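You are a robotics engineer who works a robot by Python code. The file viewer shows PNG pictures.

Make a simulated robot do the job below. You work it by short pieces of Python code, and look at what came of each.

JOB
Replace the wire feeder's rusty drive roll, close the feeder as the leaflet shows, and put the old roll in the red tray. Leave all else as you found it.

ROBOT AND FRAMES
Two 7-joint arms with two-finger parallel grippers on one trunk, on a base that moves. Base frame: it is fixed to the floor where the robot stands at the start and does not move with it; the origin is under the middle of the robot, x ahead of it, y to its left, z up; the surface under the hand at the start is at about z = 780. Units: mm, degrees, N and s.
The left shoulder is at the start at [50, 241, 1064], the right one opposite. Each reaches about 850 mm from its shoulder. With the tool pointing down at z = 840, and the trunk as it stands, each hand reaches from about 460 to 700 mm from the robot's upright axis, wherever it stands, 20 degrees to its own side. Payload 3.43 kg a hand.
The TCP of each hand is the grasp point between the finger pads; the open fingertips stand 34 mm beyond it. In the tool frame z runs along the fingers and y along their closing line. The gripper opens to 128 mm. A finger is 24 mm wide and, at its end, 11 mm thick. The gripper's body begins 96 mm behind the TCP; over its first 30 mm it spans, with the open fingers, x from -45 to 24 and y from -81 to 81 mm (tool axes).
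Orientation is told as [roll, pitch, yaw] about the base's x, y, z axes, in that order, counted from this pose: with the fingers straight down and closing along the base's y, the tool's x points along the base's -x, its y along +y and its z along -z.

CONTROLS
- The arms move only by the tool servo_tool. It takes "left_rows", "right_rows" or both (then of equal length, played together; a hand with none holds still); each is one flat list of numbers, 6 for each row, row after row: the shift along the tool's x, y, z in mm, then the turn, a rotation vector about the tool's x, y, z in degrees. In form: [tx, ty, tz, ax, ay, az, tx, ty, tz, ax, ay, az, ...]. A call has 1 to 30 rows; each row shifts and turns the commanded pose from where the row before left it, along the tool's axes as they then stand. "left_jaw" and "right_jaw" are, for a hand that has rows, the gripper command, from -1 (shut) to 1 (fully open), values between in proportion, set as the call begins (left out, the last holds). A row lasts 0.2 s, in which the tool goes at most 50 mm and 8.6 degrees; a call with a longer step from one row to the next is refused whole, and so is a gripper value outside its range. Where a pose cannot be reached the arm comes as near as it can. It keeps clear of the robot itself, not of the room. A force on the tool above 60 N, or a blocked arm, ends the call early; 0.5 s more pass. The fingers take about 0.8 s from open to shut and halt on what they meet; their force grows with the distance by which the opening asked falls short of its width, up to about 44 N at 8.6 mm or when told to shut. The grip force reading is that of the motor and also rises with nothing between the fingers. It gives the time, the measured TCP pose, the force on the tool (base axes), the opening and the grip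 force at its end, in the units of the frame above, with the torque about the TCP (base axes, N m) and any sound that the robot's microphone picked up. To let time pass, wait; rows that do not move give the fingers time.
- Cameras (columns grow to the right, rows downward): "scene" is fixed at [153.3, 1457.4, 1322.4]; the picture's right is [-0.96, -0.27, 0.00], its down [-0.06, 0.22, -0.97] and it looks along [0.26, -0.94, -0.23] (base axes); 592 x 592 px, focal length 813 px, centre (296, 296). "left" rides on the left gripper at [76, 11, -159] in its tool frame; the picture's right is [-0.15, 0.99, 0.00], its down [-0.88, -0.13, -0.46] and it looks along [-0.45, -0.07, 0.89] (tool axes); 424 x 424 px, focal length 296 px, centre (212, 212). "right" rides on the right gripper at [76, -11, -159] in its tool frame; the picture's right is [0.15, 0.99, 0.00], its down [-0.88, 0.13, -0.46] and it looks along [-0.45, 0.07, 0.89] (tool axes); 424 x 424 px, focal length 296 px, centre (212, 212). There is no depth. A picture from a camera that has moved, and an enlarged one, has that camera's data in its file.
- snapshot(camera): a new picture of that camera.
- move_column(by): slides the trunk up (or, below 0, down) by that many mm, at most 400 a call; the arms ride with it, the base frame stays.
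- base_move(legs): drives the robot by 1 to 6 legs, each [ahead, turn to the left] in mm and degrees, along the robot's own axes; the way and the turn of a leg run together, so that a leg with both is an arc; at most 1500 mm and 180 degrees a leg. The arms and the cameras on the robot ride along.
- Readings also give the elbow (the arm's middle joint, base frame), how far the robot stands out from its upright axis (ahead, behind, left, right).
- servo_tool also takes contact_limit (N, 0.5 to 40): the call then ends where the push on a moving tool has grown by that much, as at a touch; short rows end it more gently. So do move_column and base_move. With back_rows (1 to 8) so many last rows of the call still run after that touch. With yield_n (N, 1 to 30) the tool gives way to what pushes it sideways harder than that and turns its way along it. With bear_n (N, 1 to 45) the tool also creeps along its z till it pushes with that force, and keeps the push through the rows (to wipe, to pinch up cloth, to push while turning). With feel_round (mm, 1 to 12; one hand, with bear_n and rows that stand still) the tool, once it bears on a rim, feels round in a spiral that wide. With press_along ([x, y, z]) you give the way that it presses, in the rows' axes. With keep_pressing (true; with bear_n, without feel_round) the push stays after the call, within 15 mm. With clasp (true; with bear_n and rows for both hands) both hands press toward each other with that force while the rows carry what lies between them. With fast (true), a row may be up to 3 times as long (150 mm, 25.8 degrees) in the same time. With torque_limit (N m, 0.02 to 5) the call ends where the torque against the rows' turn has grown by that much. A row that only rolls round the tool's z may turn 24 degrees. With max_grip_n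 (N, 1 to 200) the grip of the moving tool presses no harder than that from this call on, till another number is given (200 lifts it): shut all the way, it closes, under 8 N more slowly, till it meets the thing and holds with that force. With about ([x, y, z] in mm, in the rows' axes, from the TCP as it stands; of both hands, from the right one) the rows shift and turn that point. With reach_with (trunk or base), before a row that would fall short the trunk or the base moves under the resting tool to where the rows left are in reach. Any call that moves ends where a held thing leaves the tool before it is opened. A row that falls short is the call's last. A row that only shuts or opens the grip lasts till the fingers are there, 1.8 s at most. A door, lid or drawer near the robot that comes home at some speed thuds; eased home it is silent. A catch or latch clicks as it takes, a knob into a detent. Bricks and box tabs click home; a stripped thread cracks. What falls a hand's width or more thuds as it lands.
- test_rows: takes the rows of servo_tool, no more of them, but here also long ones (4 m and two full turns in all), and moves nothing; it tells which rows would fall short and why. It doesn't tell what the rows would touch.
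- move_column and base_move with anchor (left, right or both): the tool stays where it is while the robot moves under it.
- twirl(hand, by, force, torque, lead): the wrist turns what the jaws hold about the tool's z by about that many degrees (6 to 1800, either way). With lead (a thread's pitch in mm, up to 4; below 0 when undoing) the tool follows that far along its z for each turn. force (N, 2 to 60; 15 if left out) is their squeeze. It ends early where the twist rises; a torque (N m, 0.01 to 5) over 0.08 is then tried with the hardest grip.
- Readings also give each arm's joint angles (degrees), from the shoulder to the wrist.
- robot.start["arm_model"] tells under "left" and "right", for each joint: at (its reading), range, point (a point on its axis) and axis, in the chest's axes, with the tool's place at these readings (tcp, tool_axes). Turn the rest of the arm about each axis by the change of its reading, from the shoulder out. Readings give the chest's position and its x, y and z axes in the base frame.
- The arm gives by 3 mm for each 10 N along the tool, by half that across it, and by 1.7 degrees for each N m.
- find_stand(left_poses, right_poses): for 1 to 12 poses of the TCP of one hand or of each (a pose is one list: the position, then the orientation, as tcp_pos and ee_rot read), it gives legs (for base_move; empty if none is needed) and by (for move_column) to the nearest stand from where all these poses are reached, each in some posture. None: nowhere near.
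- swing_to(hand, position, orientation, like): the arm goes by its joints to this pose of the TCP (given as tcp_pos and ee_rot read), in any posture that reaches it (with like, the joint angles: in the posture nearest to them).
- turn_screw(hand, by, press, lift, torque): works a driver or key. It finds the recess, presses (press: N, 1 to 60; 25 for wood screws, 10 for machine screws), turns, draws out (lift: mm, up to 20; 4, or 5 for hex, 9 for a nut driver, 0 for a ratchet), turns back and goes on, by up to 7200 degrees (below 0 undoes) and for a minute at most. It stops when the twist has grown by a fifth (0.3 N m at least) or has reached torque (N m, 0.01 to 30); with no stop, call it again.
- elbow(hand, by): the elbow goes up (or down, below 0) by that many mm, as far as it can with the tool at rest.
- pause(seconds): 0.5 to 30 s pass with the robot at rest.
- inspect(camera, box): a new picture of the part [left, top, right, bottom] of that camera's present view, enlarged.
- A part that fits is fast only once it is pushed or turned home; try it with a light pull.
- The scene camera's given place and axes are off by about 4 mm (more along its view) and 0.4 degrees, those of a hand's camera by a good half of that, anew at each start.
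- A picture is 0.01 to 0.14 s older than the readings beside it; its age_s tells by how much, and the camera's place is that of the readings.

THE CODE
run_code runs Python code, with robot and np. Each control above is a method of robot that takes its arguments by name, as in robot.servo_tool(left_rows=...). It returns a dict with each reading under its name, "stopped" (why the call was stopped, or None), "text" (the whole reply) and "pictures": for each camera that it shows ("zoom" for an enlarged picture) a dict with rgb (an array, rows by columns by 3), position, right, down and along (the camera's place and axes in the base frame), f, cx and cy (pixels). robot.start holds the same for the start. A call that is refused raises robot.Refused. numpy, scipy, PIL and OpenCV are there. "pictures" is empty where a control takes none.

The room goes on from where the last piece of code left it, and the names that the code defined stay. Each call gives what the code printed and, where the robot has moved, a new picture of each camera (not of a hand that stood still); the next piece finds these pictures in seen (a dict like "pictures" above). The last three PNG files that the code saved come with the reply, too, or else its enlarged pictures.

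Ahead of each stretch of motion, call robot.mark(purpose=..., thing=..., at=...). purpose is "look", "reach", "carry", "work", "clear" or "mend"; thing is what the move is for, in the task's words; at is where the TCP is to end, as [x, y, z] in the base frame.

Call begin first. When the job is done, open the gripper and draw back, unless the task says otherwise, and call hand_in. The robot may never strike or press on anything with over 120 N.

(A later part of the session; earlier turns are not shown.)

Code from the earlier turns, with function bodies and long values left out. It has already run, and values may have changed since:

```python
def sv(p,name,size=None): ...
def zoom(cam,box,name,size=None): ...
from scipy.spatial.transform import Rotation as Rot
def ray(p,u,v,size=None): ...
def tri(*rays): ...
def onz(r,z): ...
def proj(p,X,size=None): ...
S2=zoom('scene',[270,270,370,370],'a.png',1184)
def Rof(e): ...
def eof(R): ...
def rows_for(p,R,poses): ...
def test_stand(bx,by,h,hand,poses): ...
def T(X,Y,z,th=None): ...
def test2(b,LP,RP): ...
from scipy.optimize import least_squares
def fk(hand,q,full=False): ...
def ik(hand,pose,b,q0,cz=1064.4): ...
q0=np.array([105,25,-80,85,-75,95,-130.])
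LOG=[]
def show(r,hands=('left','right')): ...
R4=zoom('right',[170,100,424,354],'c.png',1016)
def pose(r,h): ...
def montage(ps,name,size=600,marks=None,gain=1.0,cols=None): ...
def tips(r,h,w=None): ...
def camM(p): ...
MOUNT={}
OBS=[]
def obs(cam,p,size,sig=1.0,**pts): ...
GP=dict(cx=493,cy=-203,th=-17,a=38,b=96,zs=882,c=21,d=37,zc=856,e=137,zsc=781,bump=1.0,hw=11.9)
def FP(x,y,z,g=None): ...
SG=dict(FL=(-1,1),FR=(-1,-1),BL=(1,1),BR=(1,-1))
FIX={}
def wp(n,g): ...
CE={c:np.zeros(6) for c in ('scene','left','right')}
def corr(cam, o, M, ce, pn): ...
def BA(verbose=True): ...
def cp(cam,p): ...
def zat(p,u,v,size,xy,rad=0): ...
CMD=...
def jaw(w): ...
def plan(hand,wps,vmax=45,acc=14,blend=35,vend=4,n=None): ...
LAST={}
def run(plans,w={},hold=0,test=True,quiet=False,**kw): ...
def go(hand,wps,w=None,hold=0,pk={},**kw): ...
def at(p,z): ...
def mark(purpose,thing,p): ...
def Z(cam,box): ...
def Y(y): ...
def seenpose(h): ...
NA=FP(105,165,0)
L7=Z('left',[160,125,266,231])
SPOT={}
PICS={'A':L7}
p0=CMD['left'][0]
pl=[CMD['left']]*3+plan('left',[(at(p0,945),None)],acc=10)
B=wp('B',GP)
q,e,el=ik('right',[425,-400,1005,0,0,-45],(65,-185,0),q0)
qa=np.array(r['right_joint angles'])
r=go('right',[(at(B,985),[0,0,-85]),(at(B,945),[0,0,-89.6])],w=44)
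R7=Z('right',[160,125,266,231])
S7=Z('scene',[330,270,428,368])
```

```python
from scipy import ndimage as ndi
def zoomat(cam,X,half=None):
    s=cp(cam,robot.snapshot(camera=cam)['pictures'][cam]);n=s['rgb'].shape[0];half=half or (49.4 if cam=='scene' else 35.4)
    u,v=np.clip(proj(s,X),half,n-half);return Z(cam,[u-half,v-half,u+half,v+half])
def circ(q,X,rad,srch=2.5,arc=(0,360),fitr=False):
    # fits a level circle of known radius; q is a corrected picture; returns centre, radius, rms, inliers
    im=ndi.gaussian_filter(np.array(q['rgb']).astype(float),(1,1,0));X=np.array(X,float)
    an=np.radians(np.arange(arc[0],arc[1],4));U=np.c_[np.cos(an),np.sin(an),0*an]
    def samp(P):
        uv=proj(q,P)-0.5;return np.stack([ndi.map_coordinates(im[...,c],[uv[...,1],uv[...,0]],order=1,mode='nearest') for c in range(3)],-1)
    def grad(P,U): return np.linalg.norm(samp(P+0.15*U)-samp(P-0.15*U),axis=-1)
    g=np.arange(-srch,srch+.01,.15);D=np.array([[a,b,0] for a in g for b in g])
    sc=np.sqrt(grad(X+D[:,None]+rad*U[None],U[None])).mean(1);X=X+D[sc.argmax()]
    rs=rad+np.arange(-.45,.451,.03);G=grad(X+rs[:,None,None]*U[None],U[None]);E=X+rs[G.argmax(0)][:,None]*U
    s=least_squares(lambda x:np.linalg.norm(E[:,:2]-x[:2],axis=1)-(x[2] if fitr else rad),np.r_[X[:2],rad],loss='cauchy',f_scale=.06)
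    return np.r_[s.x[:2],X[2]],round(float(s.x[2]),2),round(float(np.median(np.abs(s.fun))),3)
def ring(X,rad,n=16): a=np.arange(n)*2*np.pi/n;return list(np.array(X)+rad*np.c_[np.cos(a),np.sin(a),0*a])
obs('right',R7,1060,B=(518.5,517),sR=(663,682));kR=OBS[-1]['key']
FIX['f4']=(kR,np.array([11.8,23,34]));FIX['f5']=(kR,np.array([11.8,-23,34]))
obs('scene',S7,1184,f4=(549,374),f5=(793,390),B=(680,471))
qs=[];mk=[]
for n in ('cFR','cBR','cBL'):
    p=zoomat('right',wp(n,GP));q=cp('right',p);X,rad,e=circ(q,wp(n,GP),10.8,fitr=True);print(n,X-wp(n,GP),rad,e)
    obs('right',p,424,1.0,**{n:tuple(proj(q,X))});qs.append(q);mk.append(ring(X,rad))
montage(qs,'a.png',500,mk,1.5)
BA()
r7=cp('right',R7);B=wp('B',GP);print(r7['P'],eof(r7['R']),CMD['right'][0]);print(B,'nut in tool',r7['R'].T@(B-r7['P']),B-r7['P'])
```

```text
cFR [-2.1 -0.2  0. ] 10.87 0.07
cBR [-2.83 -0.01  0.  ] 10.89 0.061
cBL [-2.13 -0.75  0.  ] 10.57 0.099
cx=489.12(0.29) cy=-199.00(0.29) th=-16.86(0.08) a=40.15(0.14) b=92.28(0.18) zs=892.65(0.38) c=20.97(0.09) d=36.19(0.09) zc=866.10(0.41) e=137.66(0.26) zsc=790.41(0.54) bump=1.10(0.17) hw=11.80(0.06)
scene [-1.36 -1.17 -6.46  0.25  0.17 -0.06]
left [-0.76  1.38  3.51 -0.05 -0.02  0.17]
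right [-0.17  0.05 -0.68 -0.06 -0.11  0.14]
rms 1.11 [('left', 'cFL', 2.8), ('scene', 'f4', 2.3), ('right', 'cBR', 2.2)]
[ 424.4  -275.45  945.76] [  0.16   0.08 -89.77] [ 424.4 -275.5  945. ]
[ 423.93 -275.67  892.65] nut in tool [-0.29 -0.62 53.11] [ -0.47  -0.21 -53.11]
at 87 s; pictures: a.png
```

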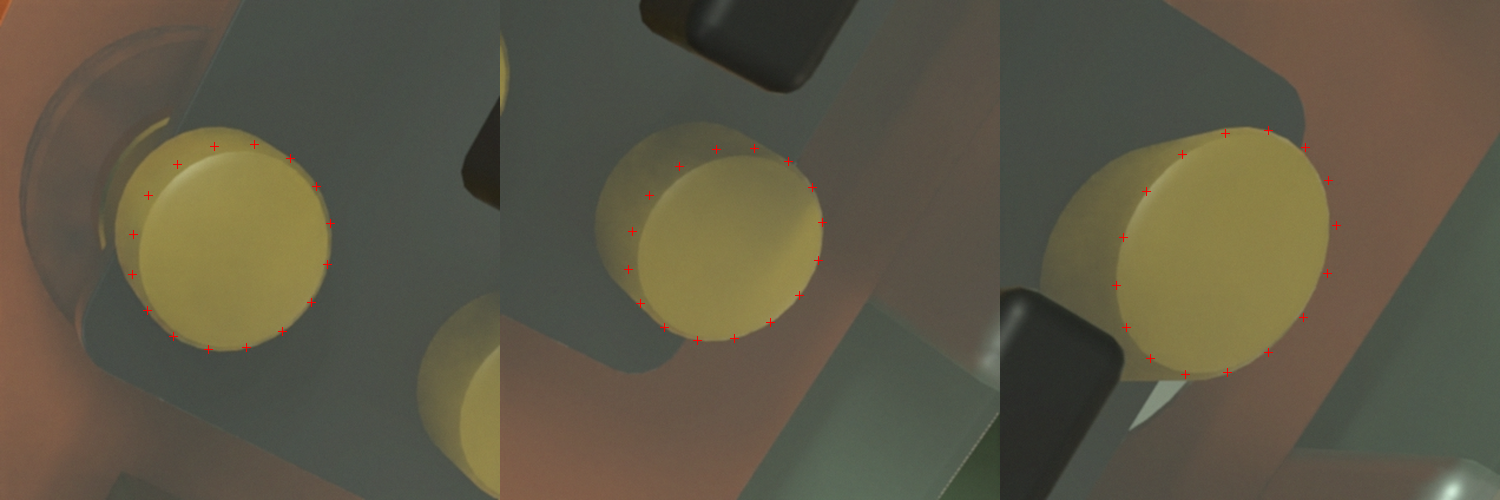

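```python
del OBS[-3:]
for n in ('cFR','cBR','cBL'):
    p=zoomat('right',wp(n,GP));q=cp('right',p);X,rad,e=circ(q,wp(n,GP),10.0,srch=1.5,fitr=True);print(n,X-wp(n,GP),rad,e)
    obs('right',p,424,1.0,**{n:tuple(proj(q,X))})
BA()
r7=cp('right',R7);B=wp('B',GP);d=B-(r7['P']+r7['R']@[0,0,26]);print(B,d)
assert np.hypot(*d[:2])<1.5
GB=CMD['right'][0]+[d[0],d[1],(B-r7['P'])[2]+21.0];print(GB)
r=go('right',[(GB,None)],w=38)
mark('work','front right cover nut',GB)
r=robot.twirl(hand='right',by=-1800,force=20,torque=1.0,lead=-1.25);LOG.append(r);show(r,['right'])
R7b=Z('right',[160,125,266,231]);S7b=Z('scene',[330,270,428,368])
montage([S7b,R7b],'a.png',700,gain=1.6)
```

```text
cFR [ 0.39 -0.59  0.  ] 10.24 0.133
cBR [-0.04 -0.46  0.  ] 10.24 0.108
cBL [-0.16  0.3   0.  ] 10.15 0.155
cx=489.12(0.29) cy=-199.03(0.29) th=-16.82(0.08) a=40.24(0.14) b=92.22(0.18) zs=892.60(0.38) c=20.89(0.09) d=36.28(0.09) zc=866.17(0.41) e=137.63(0.26) zsc=790.30(0.54) bump=1.07(0.17) hw=11.80(0.06)
scene [-1.24 -1.21 -6.51  0.25  0.16 -0.06]
left [-0.76  1.41  3.59 -0.04 -0.02  0.17]
right [-0.18  0.   -0.56 -0.06 -0.11  0.14]
rms 1.13 [('left', 'cFL', 2.9), ('scene', 'f4', 2.3)]
[ 423.92 -275.66  892.6 ] [ -0.5   -0.35 -27.14]
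[ 423.9  -275.85  912.86]
right rows 4 read-cmd [0.3  0.65 1.24] [ 0.1  0.  -0.2]
t=87.9 stop=None
 r p=[424.2, -275.2, 914.1] e=[0.0, 0.1, -89.8] F=[0.3, -0.8, -0.9] M=[0.01, 0.01, -0.04] w=37.8 g=0.1 q=[116, 31, -101, 117, -69, 82, -8]
  right joints allow a turn about the tool's z of: [210.0, -170.0]
t=151.6 stop=it has come off its thread and is still held
 r p=[424.0, -277.2, 922.3] e=[0.2, -0.8, 61.3] F=[-0.5, 0.0, 0.0] M=[0.01, 0.0, 0.01] w=26.7 g=21.5 q=[92, 30, -73, 117, -80, 104, -154]
  fingers rolled: -1590.0 | strokes: 10 | stopped: it has come off its thread and is still held
at 152 s; pictures: scene, right, a.png
```

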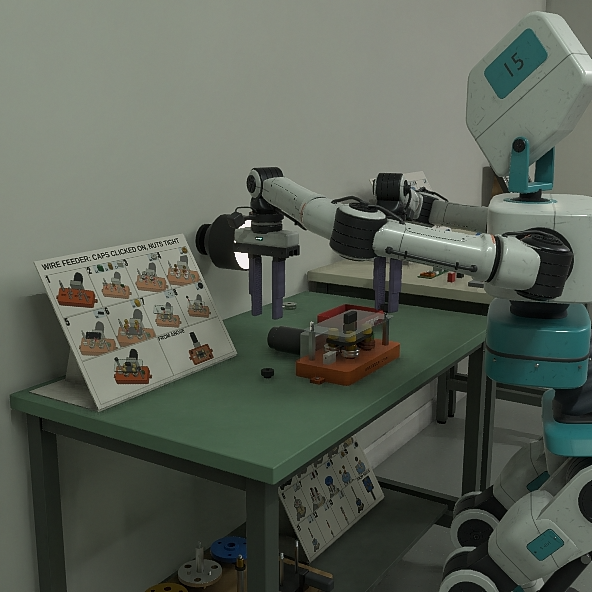

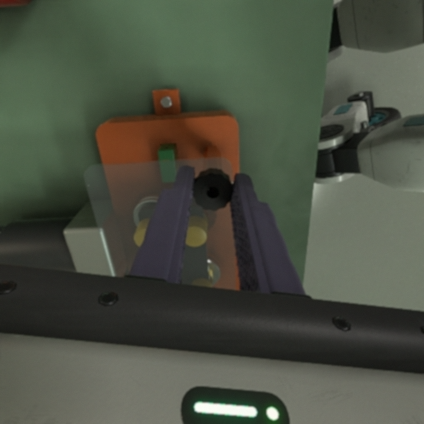

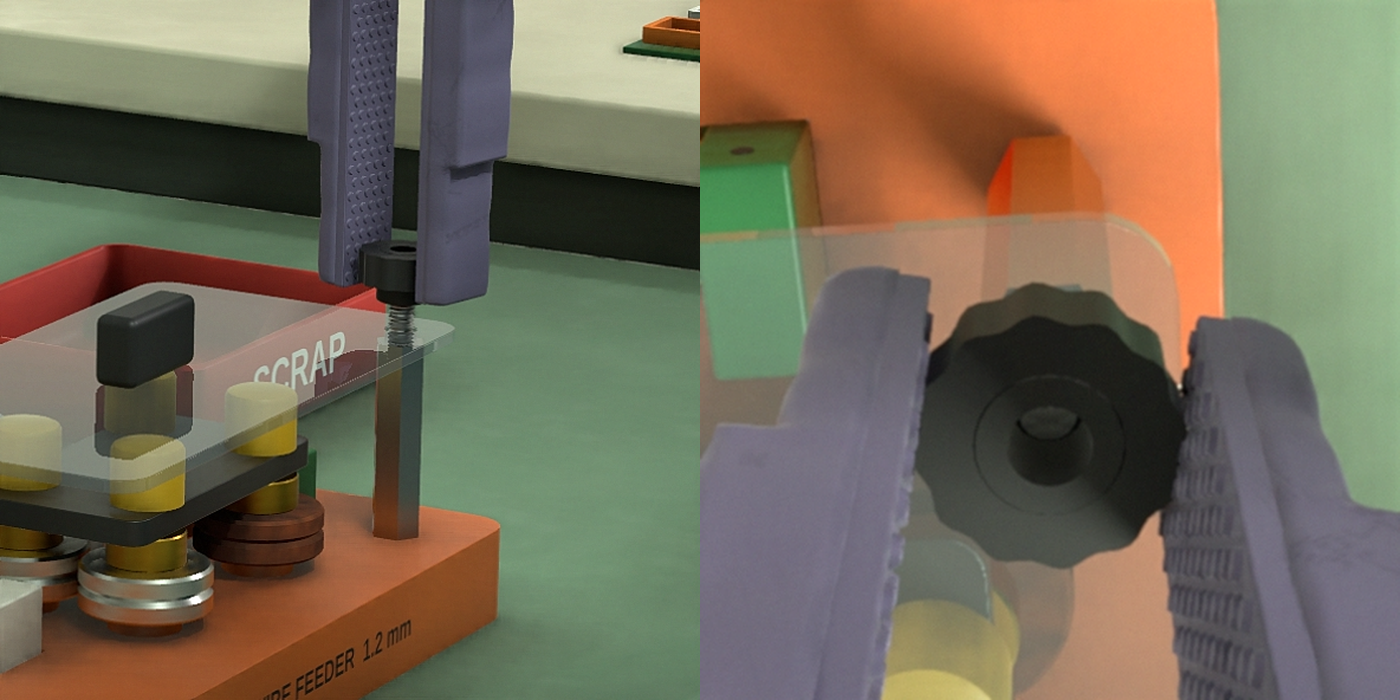

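```python
CMD['right']=pose(r,'right');OFFB=pose(r,'right');PICS['B']=R7b
CMD['left']=((pose(r,'left')[0]+np.array([634.25,-71.35,943.6])*2)/3,pose(r,'left')[1])
r4=cp('right',R4)
def FC(X): d=np.array(X)-FP(0,0,0);a=np.radians(GP['th']);return np.array([d[0]*np.cos(a)+d[1]*np.sin(a),-d[0]*np.sin(a)+d[1]*np.cos(a),d[2]])
for a,b in [((190,298),(0,0)),((55,568),(885,405)),((395,701),(560,536))]:
    print(FC(onz(ray(r4,*a,1016),812)), FC(tri(ray(r4,*a,1016),ray(cp('scene',S2),*b,1184))[0]) if b[0] else '')
NB=FP(5,-265,0);p0=CMD['right'][0];C0=FP(0,0,0)
mark('carry','front right cover nut',at(NB,818))
pr=plan('right',[(at(p0,960),None,20),(at(NB,940),Y(0),45),(at(NB,823),None)])
pl=[CMD['left']]*2+plan('left',[(at((C0+NA)/2,965),Y(269)),(at(C0,950),Y(270))],n=len(pr)-2)
r=run({'left':pl,'right':pr},{'left':32})
r=run({'right':[(at(NB,823-i),CMD['right'][1]) for i in range(1,10)]},contact_limit=2.5)
L8=Z('left',[160,115,266,221]);L9=Z('left',[100,0,400,300]);S8=Z('scene',[300,270,398,368])
q=cp('left',L8);montage([q],'a.png',1060,[[FP(x,y,898.5) for x in (-7,7) for y in (-18,18)]],gain=1.8);montage([S8,L9],'b.png',800,gain=1.6)
```

```text
[  98.29 -367.45  812.  ] 
[ 215.41 -367.62  812.  ] [ 214.87 -367.73  813.81]
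[ 216.56 -221.44  812.  ] [ 214.79 -222.99  814.75]
left rows 17 read-cmd [ 0.78  0.23 -0.8 ] [ 0.12  0.07 -0.28]
right rows 17 read-cmd [-2.03  0.14  1.3 ] [-0.16  0.15  0.12]
t=155.3 stop=None
 l p=[489.9, -198.8, 949.2] e=[-0.1, 0.1, -107.1] F=[0.1, -0.1, -0.4] M=[0.02, -0.01, 0.01] w=32.3 g=0.0 q=[103, 9, -83, 87, -78, 100, 152]
 r p=[415.2, -454.0, 824.3] e=[-0.2, 0.1, -16.7] F=[0.1, 0.5, -0.6] M=[0.04, 0.0, -0.02] w=26.2 g=42.6 q=[89, 67, -89, 128, -90, 90, -102]
  left joints allow a turn about the tool's z of: [320.0, -20.0] | right joints allow a turn about the tool's z of: [270.0, -70.0]
right rows 9 read-cmd [-0.43  0.64  2.6 ] [-0.16  0.15  0.12]
t=157.8 stop=stopped in row 9 (right hand): the force on the tool changed by as much as was asked; the commanded pose now lies on the row's line, as far along as the tool got
 r p=[416.8, -453.5, 816.6] e=[-0.2, 0.1, -16.7] F=[-0.7, 0.4, 1.2] M=[0.01, 0.0, 0.01] w=26.2 g=42.1 q=[88, 67, -90, 128, -92, 90, -102]
  right joints allow a turn about the tool's z of: [270.0, -70.0] | stopped in row 9 (right hand): the force on the tool changed by as much as was asked; the commanded pose now lies on the row's line, as far along as the tool got
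at 158 s; pictures: scene, right, left, a.png, b.png
```

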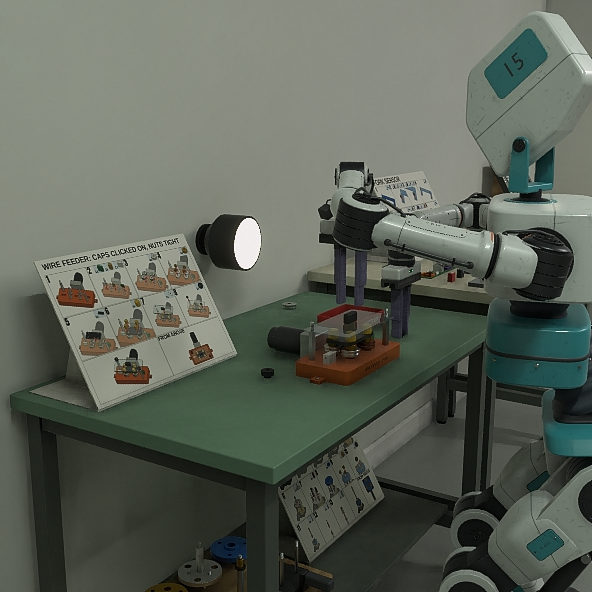

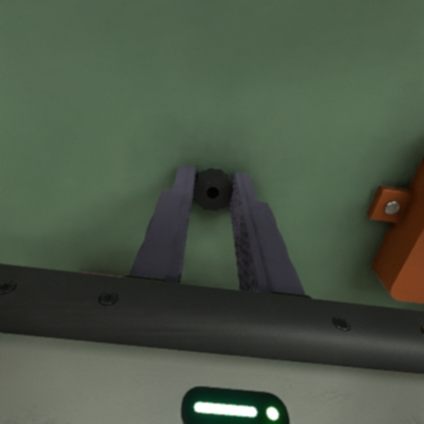

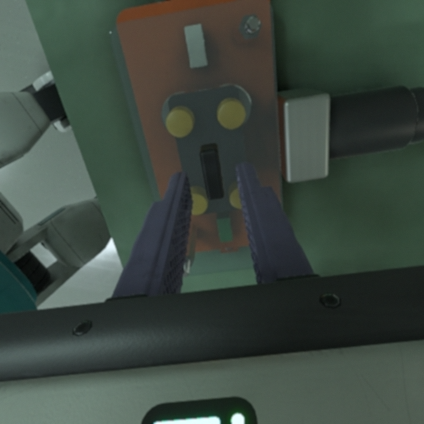

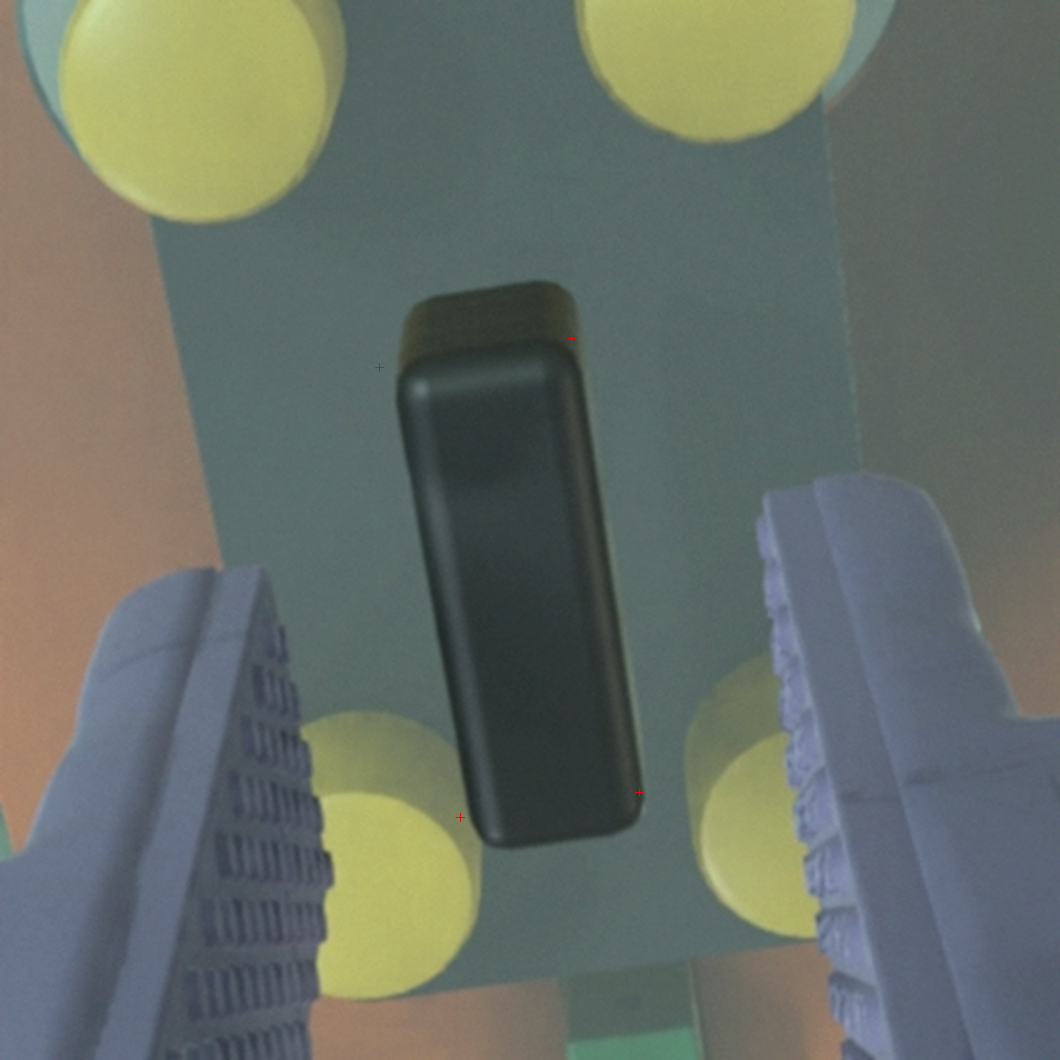

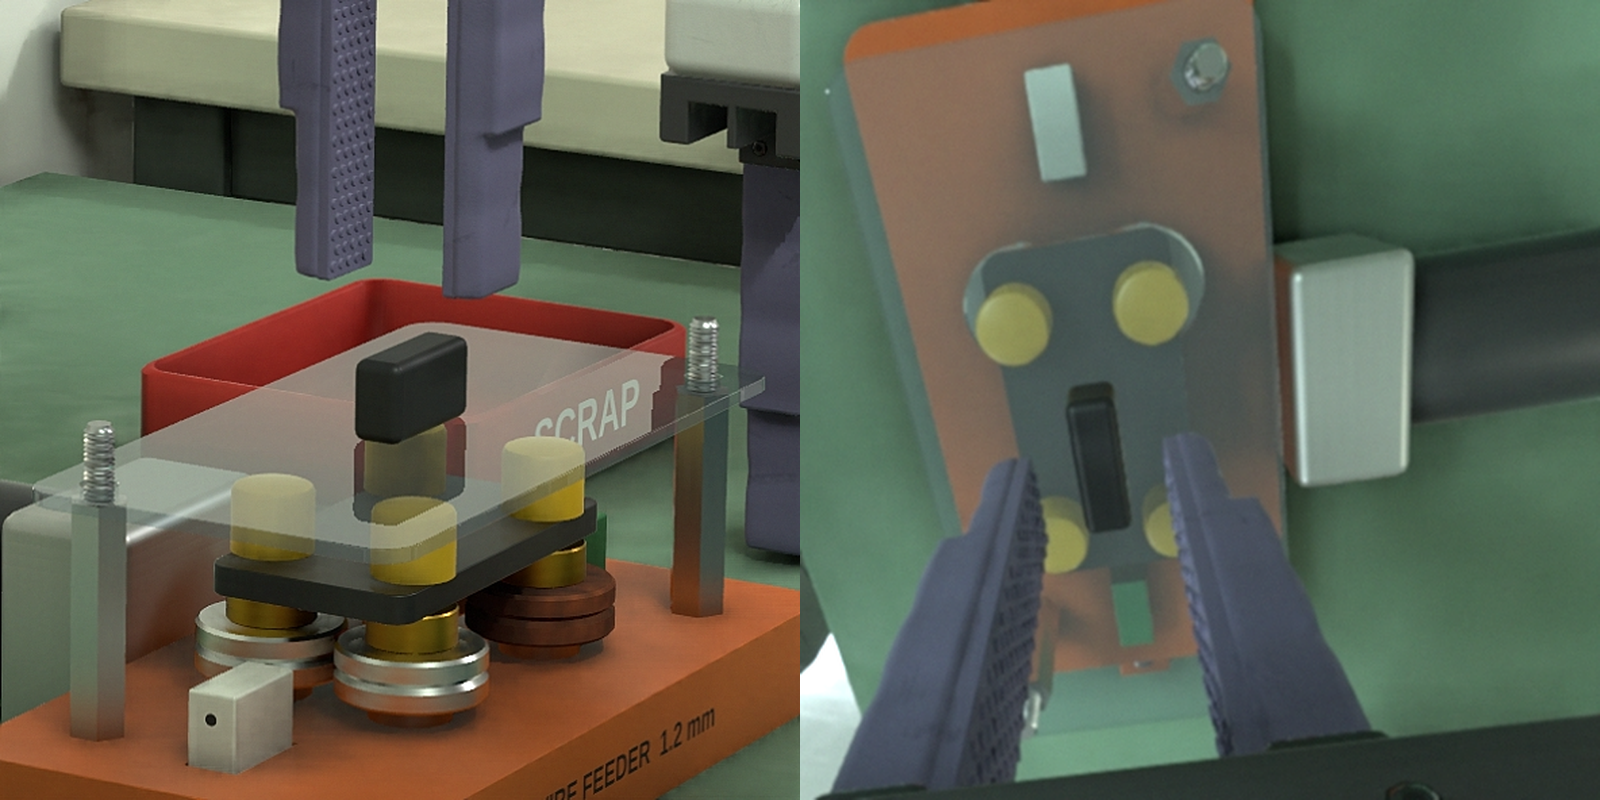

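```python
SPOT['B']=pose(r,'right')
for n in ('cFL','cBL'):
    p=zoomat('left',wp(n,GP));q=cp('left',p);X,rad,e=circ(q,wp(n,GP),10.0,srch=1.8,fitr=True);print(n,X-wp(n,GP),rad,e)
    obs('left',p,424,1.0,**{n:tuple(proj(q,X))})
pA=zoomat('left',wp('A',GP));q=cp('left',pA);X,rad,e=circ(q,wp('A',GP),3.2,srch=1.8,fitr=True);print(X-wp('A',GP),rad,e)
montage([q,cp('left',zoomat('left',wp('B',GP)))],'a.png',800,[ring(X,rad,8),[wp('B',GP)]],gain=1.7)
obs('left',pA,424,A=tuple(proj(q,X)));obs('left',L8,1060,cFR=(362,895));k=OBS[-1]['key']
FIX['f6']=(k,np.array([11.8,17.2,34]));FIX['f7']=(k,np.array([-11.8,17.2,34]));FIX['f8']=(k,np.array([11.8,-17.2,34]))
obs('scene',S8,800,0.8,f6=(328,279),f7=(373,264),f8=(443,295))
BA()
q=cp('left',L8);print(q['P'],eof(q['R']),CMD['left'][0])
for uv in [(400,420),(467,805),(583,385),(643,790)]: print(FC(onz(ray(q,*uv,1060),896)))
print(FC(q['P']+q['R']@[0,0,26]))
```

```text
cFL [-1.02 -1.99  0.  ] 10.23 0.123
cBL [0.19 0.71 0.  ] 10.23 0.07
[ 0.46 -1.51  0.  ] 3.36 0.095
cx=489.09(0.25) cy=-199.27(0.25) th=-16.71(0.08) a=40.44(0.13) b=91.99(0.17) zs=893.00(0.33) c=20.86(0.08) d=36.37(0.09) zc=866.58(0.37) e=137.57(0.26) zsc=790.74(0.51) bump=1.06(0.15) hw=11.80(0.06)
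scene [-0.47 -1.09 -6.07  0.27  0.14 -0.06]
left [-0.71  1.35  3.61 -0.06 -0.04  0.19]
right [-0.3  -0.22 -0.53 -0.12 -0.08  0.14]
rms 1.7 [('left', 'cFL', 2.8), ('left', 'cBL', 2.1), ('scene', 'f4', 2.5), ('left', 'cFL', 4.4), ('left', 'cBL', 7.3), ('left', 'A', 2.1), ('left', 'cFR', 2.2)]
[ 490.35 -199.3   951.4 ] [   0.05    0.1  -107.15] [ 489.12 -199.03  950.  ]
[ -6.81  14.57 896.  ]
[ -7.05 -16.66 896.  ]
[  6.86  15.05 896.  ]
[  6.73 -17.55 896.  ]
[  1.24   0.38 925.4 ]
at 158 s; pictures: a.png
```

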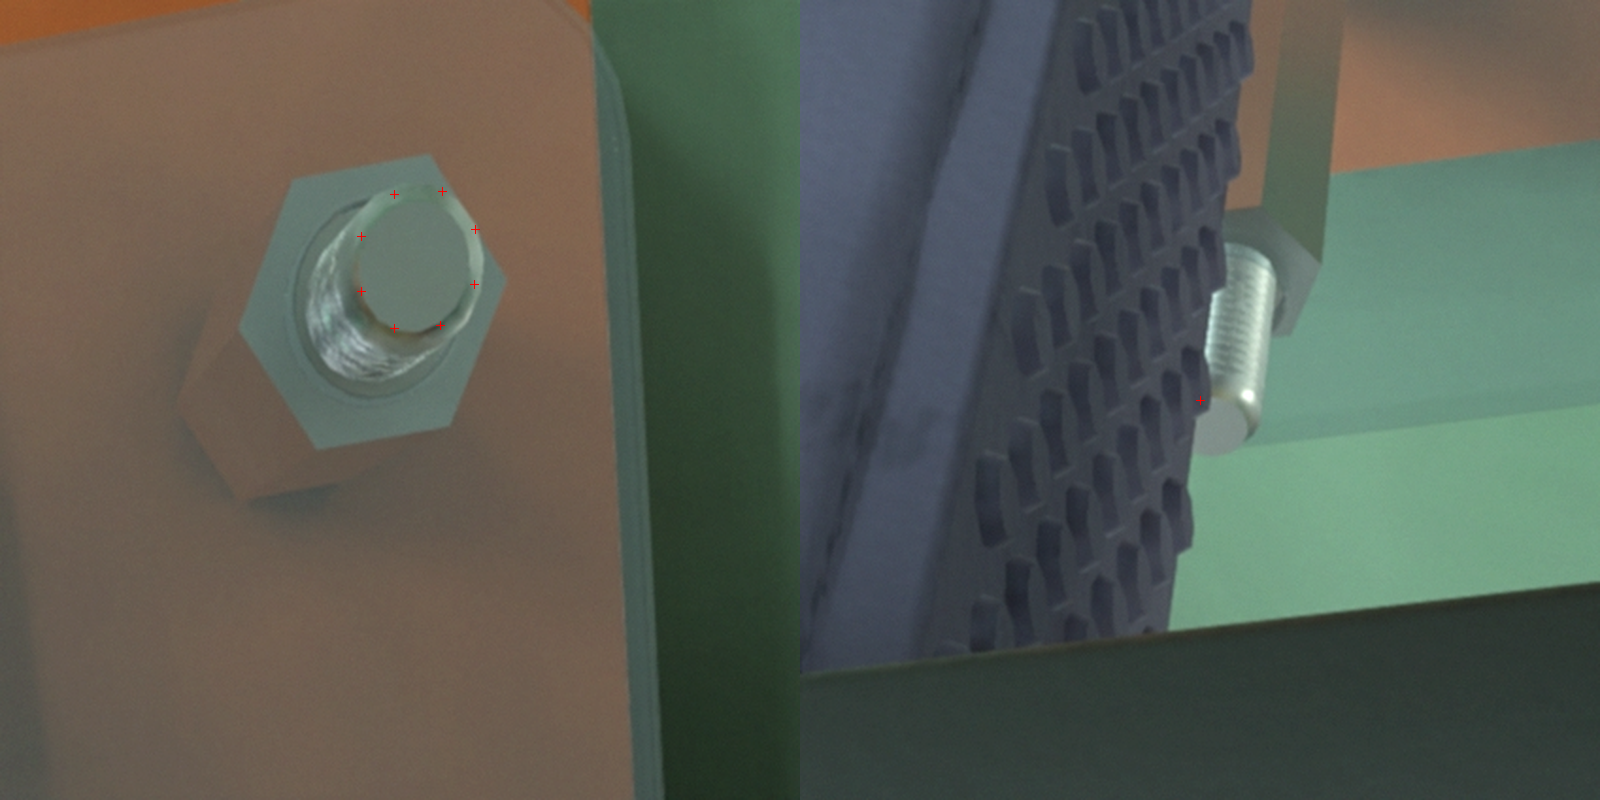

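```python
OBS[:]=[o for o in OBS if not (o['key']==k and o['n'] in ('cBL','cFL','A'))]
pB=zoomat('left',wp('B',GP))
obs('left',pA,800,A=(414,266))
BA(False)
qs=[];mk=[]
for n,rad,sr in (('cFL',10.15,1),('cBL',10.15,1),('B',3.0,1.2)):
    p=zoomat('left',wp(n,GP));q=cp('left',p);X,rad,e=circ(q,wp(n,GP),rad,srch=sr);print(n,X-wp(n,GP),rad,e);qs.append(q);mk.append(ring(X,rad,8))
    if n!='B': obs('left',p,424,1.0,**{n:tuple(proj(q,X))})
montage(qs,'a.png',500,mk,1.5)
BA()
q=cp('left',L8);print(q['P'],eof(q['R']),CMD['left'][0])
for uv in [(400,420),(467,805),(583,385),(643,790)]: print(FC(onz(ray(q,*uv,1060),896)))
print(FC(q['P']+q['R']@[0,0,26]))
```

```text
cFL [-0.39 -0.61  0.  ] 10.15 0.288
cBL [ 0.34 -0.99  0.  ] 10.15 0.199
B [ 0.14 -0.7   0.  ] 3.0 0.186
cx=489.11(0.25) cy=-199.50(0.25) th=-16.82(0.08) a=40.18(0.13) b=92.25(0.17) zs=892.90(0.33) c=20.93(0.08) d=36.18(0.09) zc=866.57(0.37) e=137.60(0.26) zsc=790.68(0.50) bump=1.09(0.15) hw=11.80(0.06)
scene [-0.85 -0.93 -5.95  0.28  0.16 -0.06]
left [-0.43  1.32  3.5  -0.06 -0.11  0.16]
right [-0.05 -0.03 -0.61 -0.08 -0.14  0.14]
rms 1.22 [('left', 'cFL', 3.0), ('scene', 'f4', 2.4), ('right', 'cFR', 2.0), ('left', 'cBL', 2.7)]
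[ 490.36 -198.84  951.49] [   0.02    0.12 -107.13] [ 489.12 -199.03  950.  ]
[ -7.1   15.21 896.  ]
[ -7.27 -16.04 896.  ]
[  6.59  15.73 896.  ]
[  6.53 -16.89 896.  ]
[  1.02   1.05 925.49]
at 158 s; pictures: a.png
```

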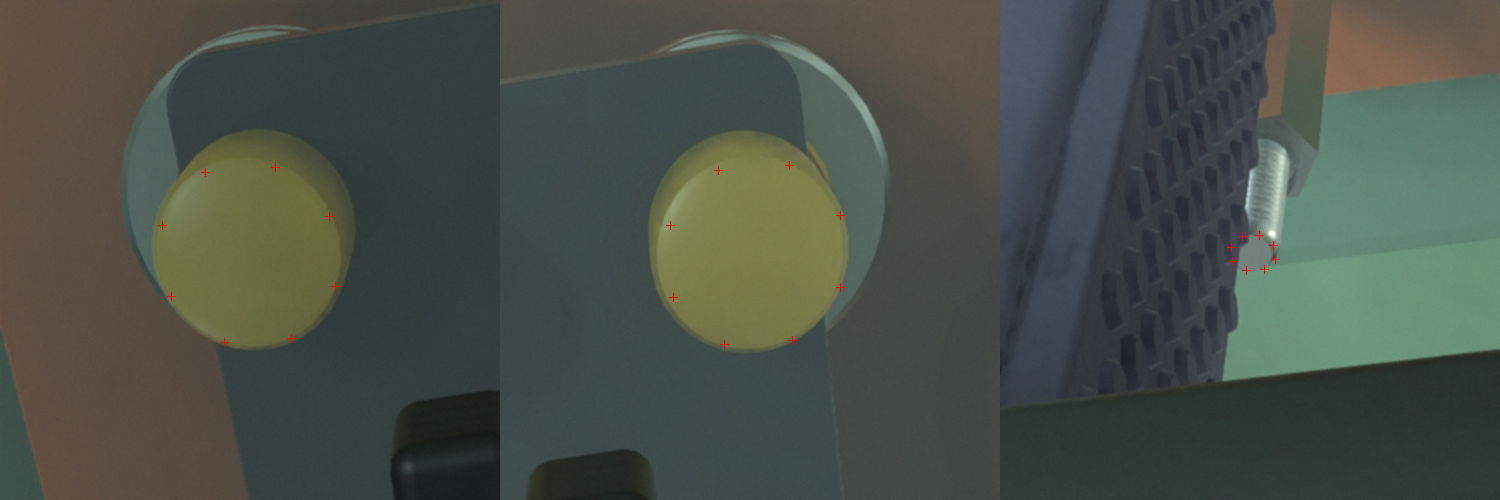

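```python
del OBS[-2:]
def raw(q,ref): d=dict(ref);d.update(f=q['f'],cx=q['cx'],cy=q['cy'],rgb=q['rgb']);return d
obs('left',raw(qs[0],L8),500,cFL=(248,251.5));obs('left',raw(qs[1],L8),500,cBL=(251,252.5));obs('left',raw(qs[2],L8),500,0.7,B=(254,253))
BA()
q=cp('left',L8);print(q['P'],eof(q['R']),CMD['left'][0])
H=np.array([FC(onz(ray(q,*uv,1060),896)) for uv in [(400,420),(467,805),(583,385),(643,790)]]);print(H)
CMD['left']=(q['P'].copy(),q['R'].copy())
GC=FP(H[:,0].mean(),0,914.5)
mark('reach','cover handle',GC)
pl=plan('left',[(GC,Y(270))],acc=8)
p0=CMD['right'][0];pr=[CMD['right']]*3+plan('right',[(at(p0,900),None,25),(FP(0,-250,945),None)])
r=run({'left':pl,'right':pr},{'right':40})
r=run({'left':[CMD['left']]},{'left':0},max_grip_n=30)
S8b=Z('scene',[300,270,398,368]);PICS['coverA']=zoomat('left',wp('A',GP));PICS['coverH']=Z('left',[160,135,266,241])
montage([S8b,PICS['coverA']],'a.png',700,gain=1.6)
```

```text
cx=489.12(0.25) cy=-199.47(0.25) th=-16.81(0.07) a=40.17(0.12) b=92.22(0.17) zs=892.94(0.33) c=20.91(0.08) d=36.25(0.09) zc=866.48(0.36) e=137.61(0.26) zsc=790.66(0.50) bump=1.08(0.15) hw=11.80(0.06)
scene [-0.66 -0.81 -5.91  0.28  0.15 -0.06]
left [-0.55  1.35  3.54 -0.06 -0.08  0.18]
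right [-0.06 -0.04 -0.59 -0.08 -0.14  0.14]
rms 1.14 [('left', 'cFL', 3.0), ('scene', 'f4', 2.4)]
[ 490.32 -198.85  951.47] [   0.04    0.11 -107.16] [ 489.12 -199.03  950.  ]
[[ -7.1   15.17 896.  ]
 [ -7.29 -16.07 896.  ]
 [  6.58  15.68 896.  ]
 [  6.49 -16.94 896.  ]]
left rows 10 read-cmd [-0.1   1.17 -1.1 ] [0.22 0.04 0.11]
right rows 10 read-cmd [0.37 0.29 1.5 ] [0. 0. 0.]
t=160.2 stop=None
 l p=[488.7, -198.2, 913.4] e=[-0.1, 0.2, -106.7] F=[0.6, 0.2, -0.4] M=[-0.01, 0.01, 0.0] w=32.3 g=0.2 q=[99, 10, -86, 90, -81, 96, 154]
 r p=[417.2, -438.5, 946.5] e=[-0.2, 0.1, -16.7] F=[-0.3, -0.1, -0.3] M=[-0.01, 0.04, 0.01] w=40.1 g=0.1 q=[102, 62, -80, 123, -73, 105, -99]
  left joints allow a turn about the tool's z of: [320.0, -20.0] | right joints allow a turn about the tool's z of: [270.0, -70.0]
left rows 1 read-cmd [-0.    1.17 -1.1 ] [0.12 0.07 0.11]
t=161.4 stop=None
 l p=[488.8, -198.2, 913.4] e=[-0.1, 0.1, -106.7] F=[0.6, 0.0, 0.5] M=[-0.04, -0.03, -0.02] w=13.6 g=26.5 q=[99, 10, -86, 90, -81, 96, 154]
  left joints allow a turn about the tool's z of: [320.0, -20.0]
at 161 s; pictures: scene, right, left, a.png
```

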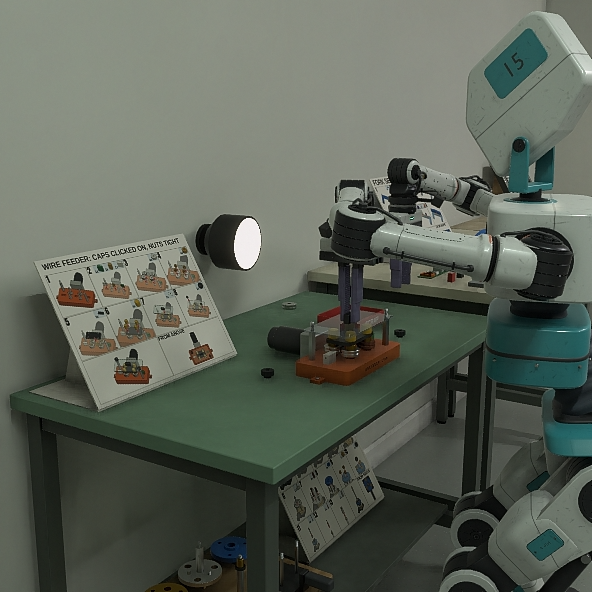

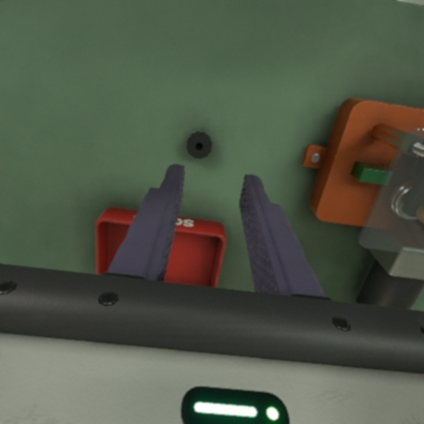

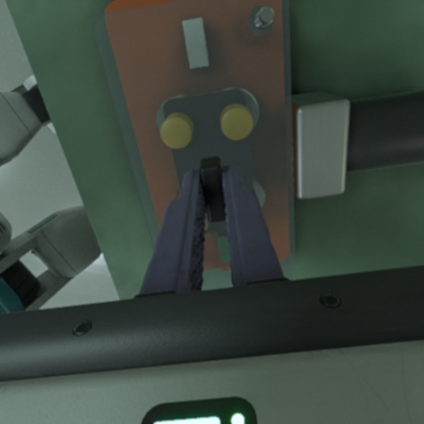

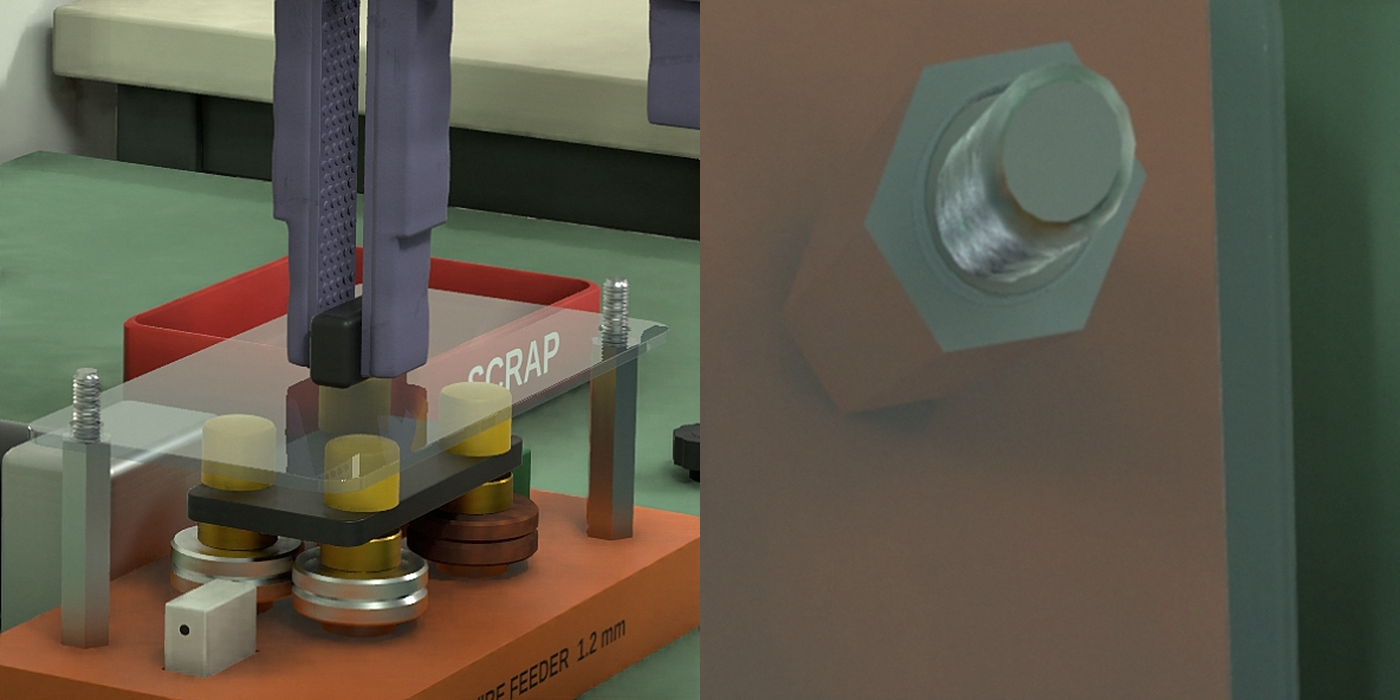

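```python
REF={'cover':CMD['left']}
def line(h,p,step):
    p0,R=CMD[h];n=max(1,int(np.ceil(np.linalg.norm(np.array(p)-p0)/step-1e-6)));return [(p0+(np.array(p)-p0)*(i+1)/n,R) for i in range(n)]
CV=FP(5,345,822.8)
mark('carry','clear cover',CV)
r=run({'left':line('left',GC+[0,0,25],5)},contact_limit=10)
assert not r['stopped']
PICS['coverUpA']=zoomat('left',wp('A',GP));PICS['coverUpS']=Z('scene',[300,270,398,368])
CMD['right']=((CMD['right'][0]+pose(r,'right')[0])/2,CMD['right'][1])
CAP={n:FP(SG[n][0]*21,SG[n][1]*36.1,885.5) for n in SG}
pl=plan('left',[(at(GC,965),None,20),(at(CV,950),None,70),(at(CV,830),None),(CV,None)],vend=1.5,acc=11)
pr=[CMD['right']]*5+plan('right',[(at(CAP['BR'],955),Y(0),25),(CAP['BR'],None)],n=len(pl)-5,acc=11)
r=run({'left':pl,'right':pr},{'right':36})
montage([PICS['coverUpS'],PICS['coverUpA']],'a.png',700,gain=1.6)
R9=zoomat('right',wp('cBR',GP));montage([cp('right',R9),zoomat('scene',at(CV,790),70)],'b.png',700,[ring(wp('cBR',GP),10.4,8),None],gain=1.5)
```

```text
left rows 5 read-cmd [-1.1   0.07 -1.3 ] [0.22 0.04 0.11]
t=162.8 stop=None
 l p=[487.7, -199.3, 938.2] e=[-0.1, 0.2, -106.7] F=[-0.6, 0.3, -1.5] M=[0.0, -0.01, -0.02] w=13.6 g=27.3 q=[102, 10, -84, 88, -79, 98, 153]
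  left joints allow a turn about the tool's z of: [320.0, -20.0]
left rows 16 read-cmd [-0.56  0.85 -1.7 ] [0.12 0.07 0.11]
right rows 16 read-cmd [-0.88  1.3  -0.7 ] [0.18 0.26 0.01]
t=166.3 stop=None
 l p=[593.1, 130.2, 821.1] e=[-0.1, 0.1, -106.7] F=[0.3, -0.8, -0.8] M=[-0.01, -0.04, 0.0] w=13.6 g=26.8 q=[90, 49, -91, 83, -90, 89, 107]
 r p=[497.9, -238.8, 884.8] e=[0.1, 0.3, -16.8] F=[0.5, 0.1, 0.1] M=[0.01, 0.02, 0.01] w=36.1 g=0.0 q=[96, 22, -87, 98, -84, 94, -87]
  left joints allow a turn about the tool's z of: [270.0, -60.0] | right joints allow a turn about the tool's z of: [260.0, -80.0]
at 166 s; pictures: scene, right, left, a.png, b.png
```

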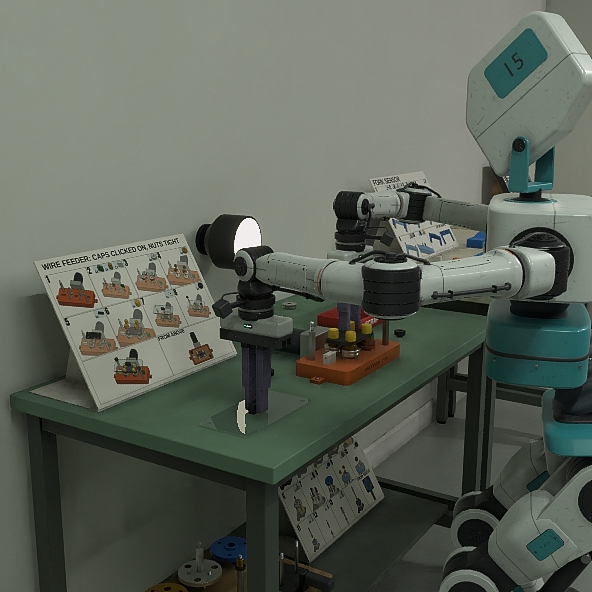

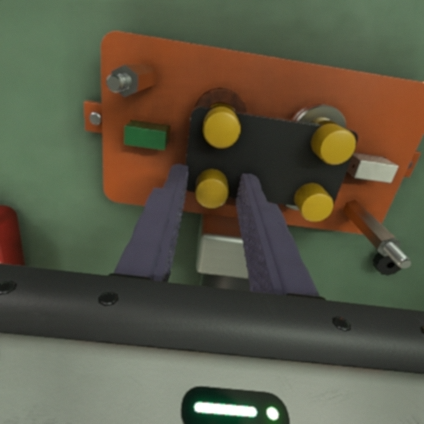

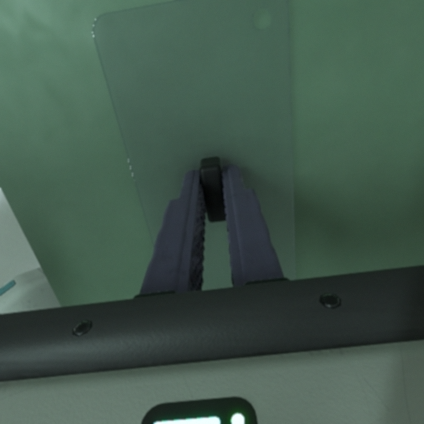

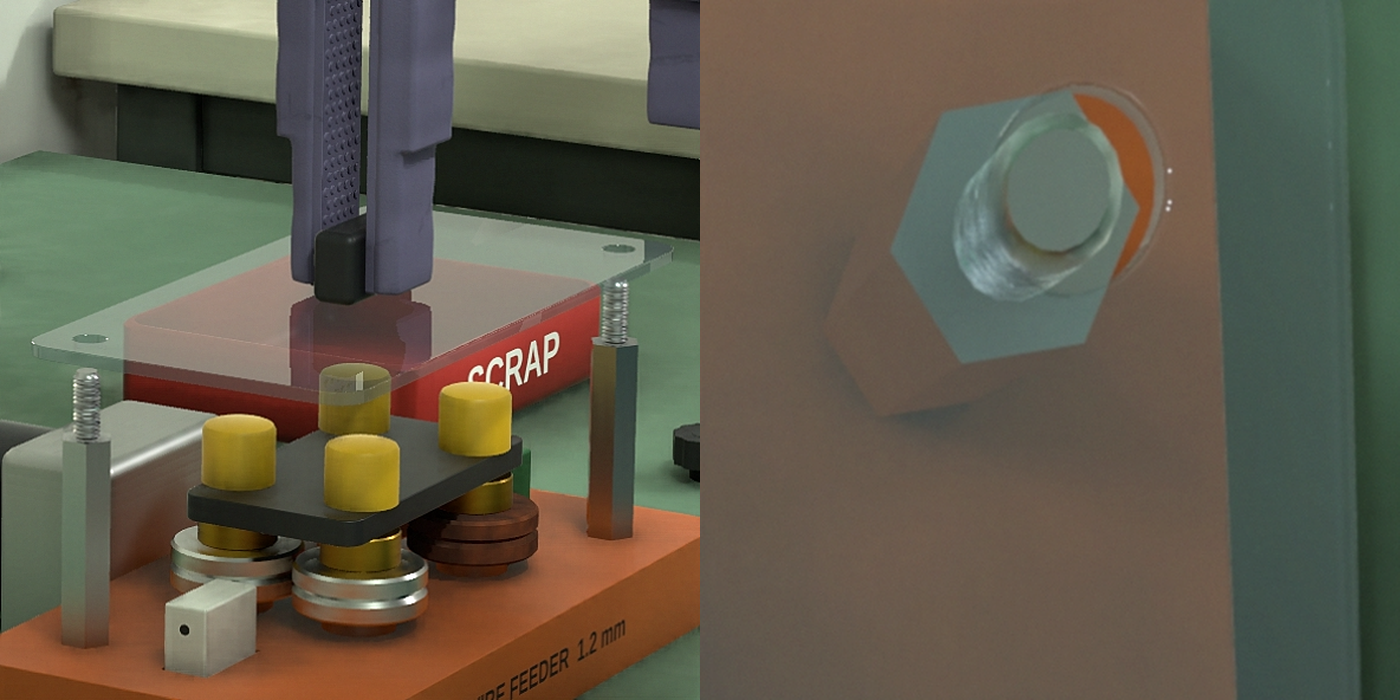

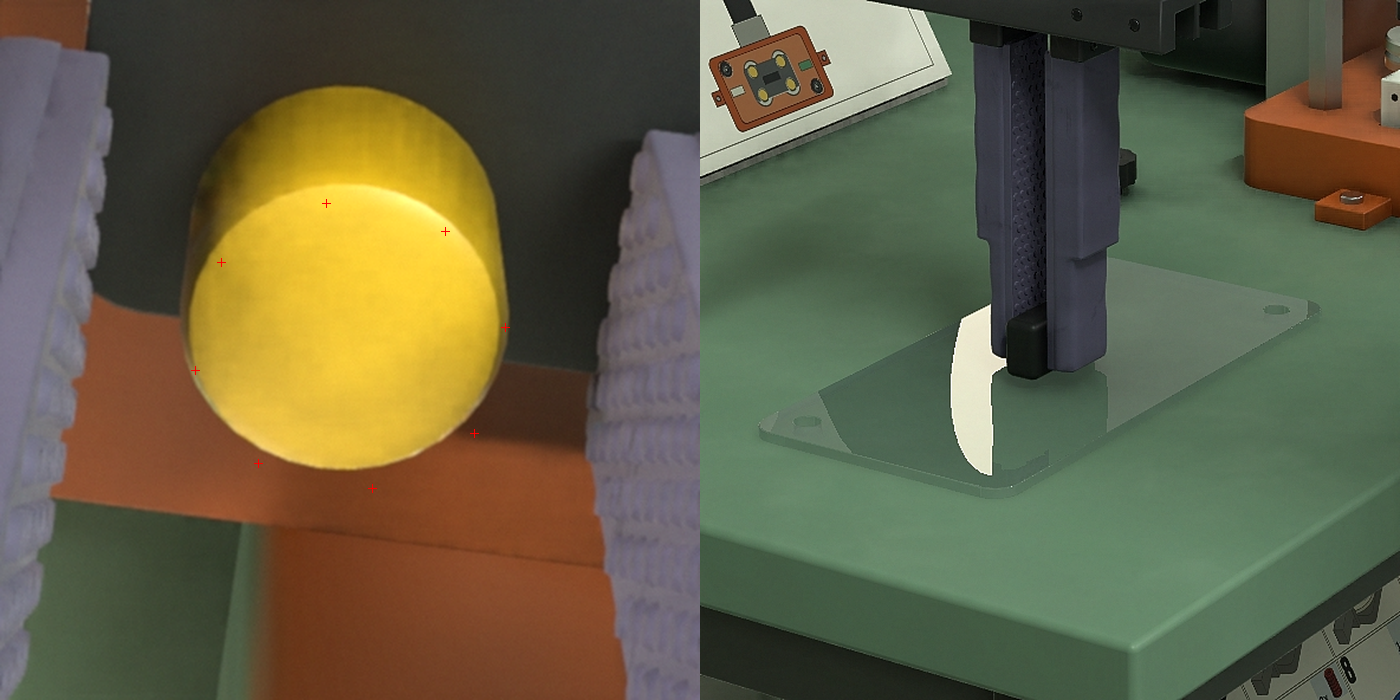

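```python
def tq(h,p):
    t,M=MOUNT[h];ce=CE[h];o=t+M@ce[:3];M=M@Rot.from_rotvec(ce[3:],degrees=True).as_matrix()
    q=dict(p);q.update(position=o,right=M[:,0],down=M[:,1],along=M[:,2]);return q
def intool(h,p,u,v,size,zt): return onz(ray(tq(h,p),u,v,size),zt)
def wq(h,p,r=None):
    P,R=pose(r or LAST['r'],h);q=tq(h,p);q['position']=P+R@q['position']
    for k_ in ('right','down','along'): q[k_]=R@q[k_]
    q['P']=P;q['R']=R;return q
print(intool('right',R9,345,327,700,19.2))
ps=[zoomat('right',wp(n,GP)) for n in ('B','sR','cFR','cFL','cBL','A')]
montage(ps,'a.png',500,cols=3,gain=1.3)
S9=Z('scene',[300,280,398,378]);montage([S9],'b.png',1184,gain=1.6)
```

```text
[ 0.47 -0.71 19.2 ]
at 166 s; pictures: a.png, b.png
```

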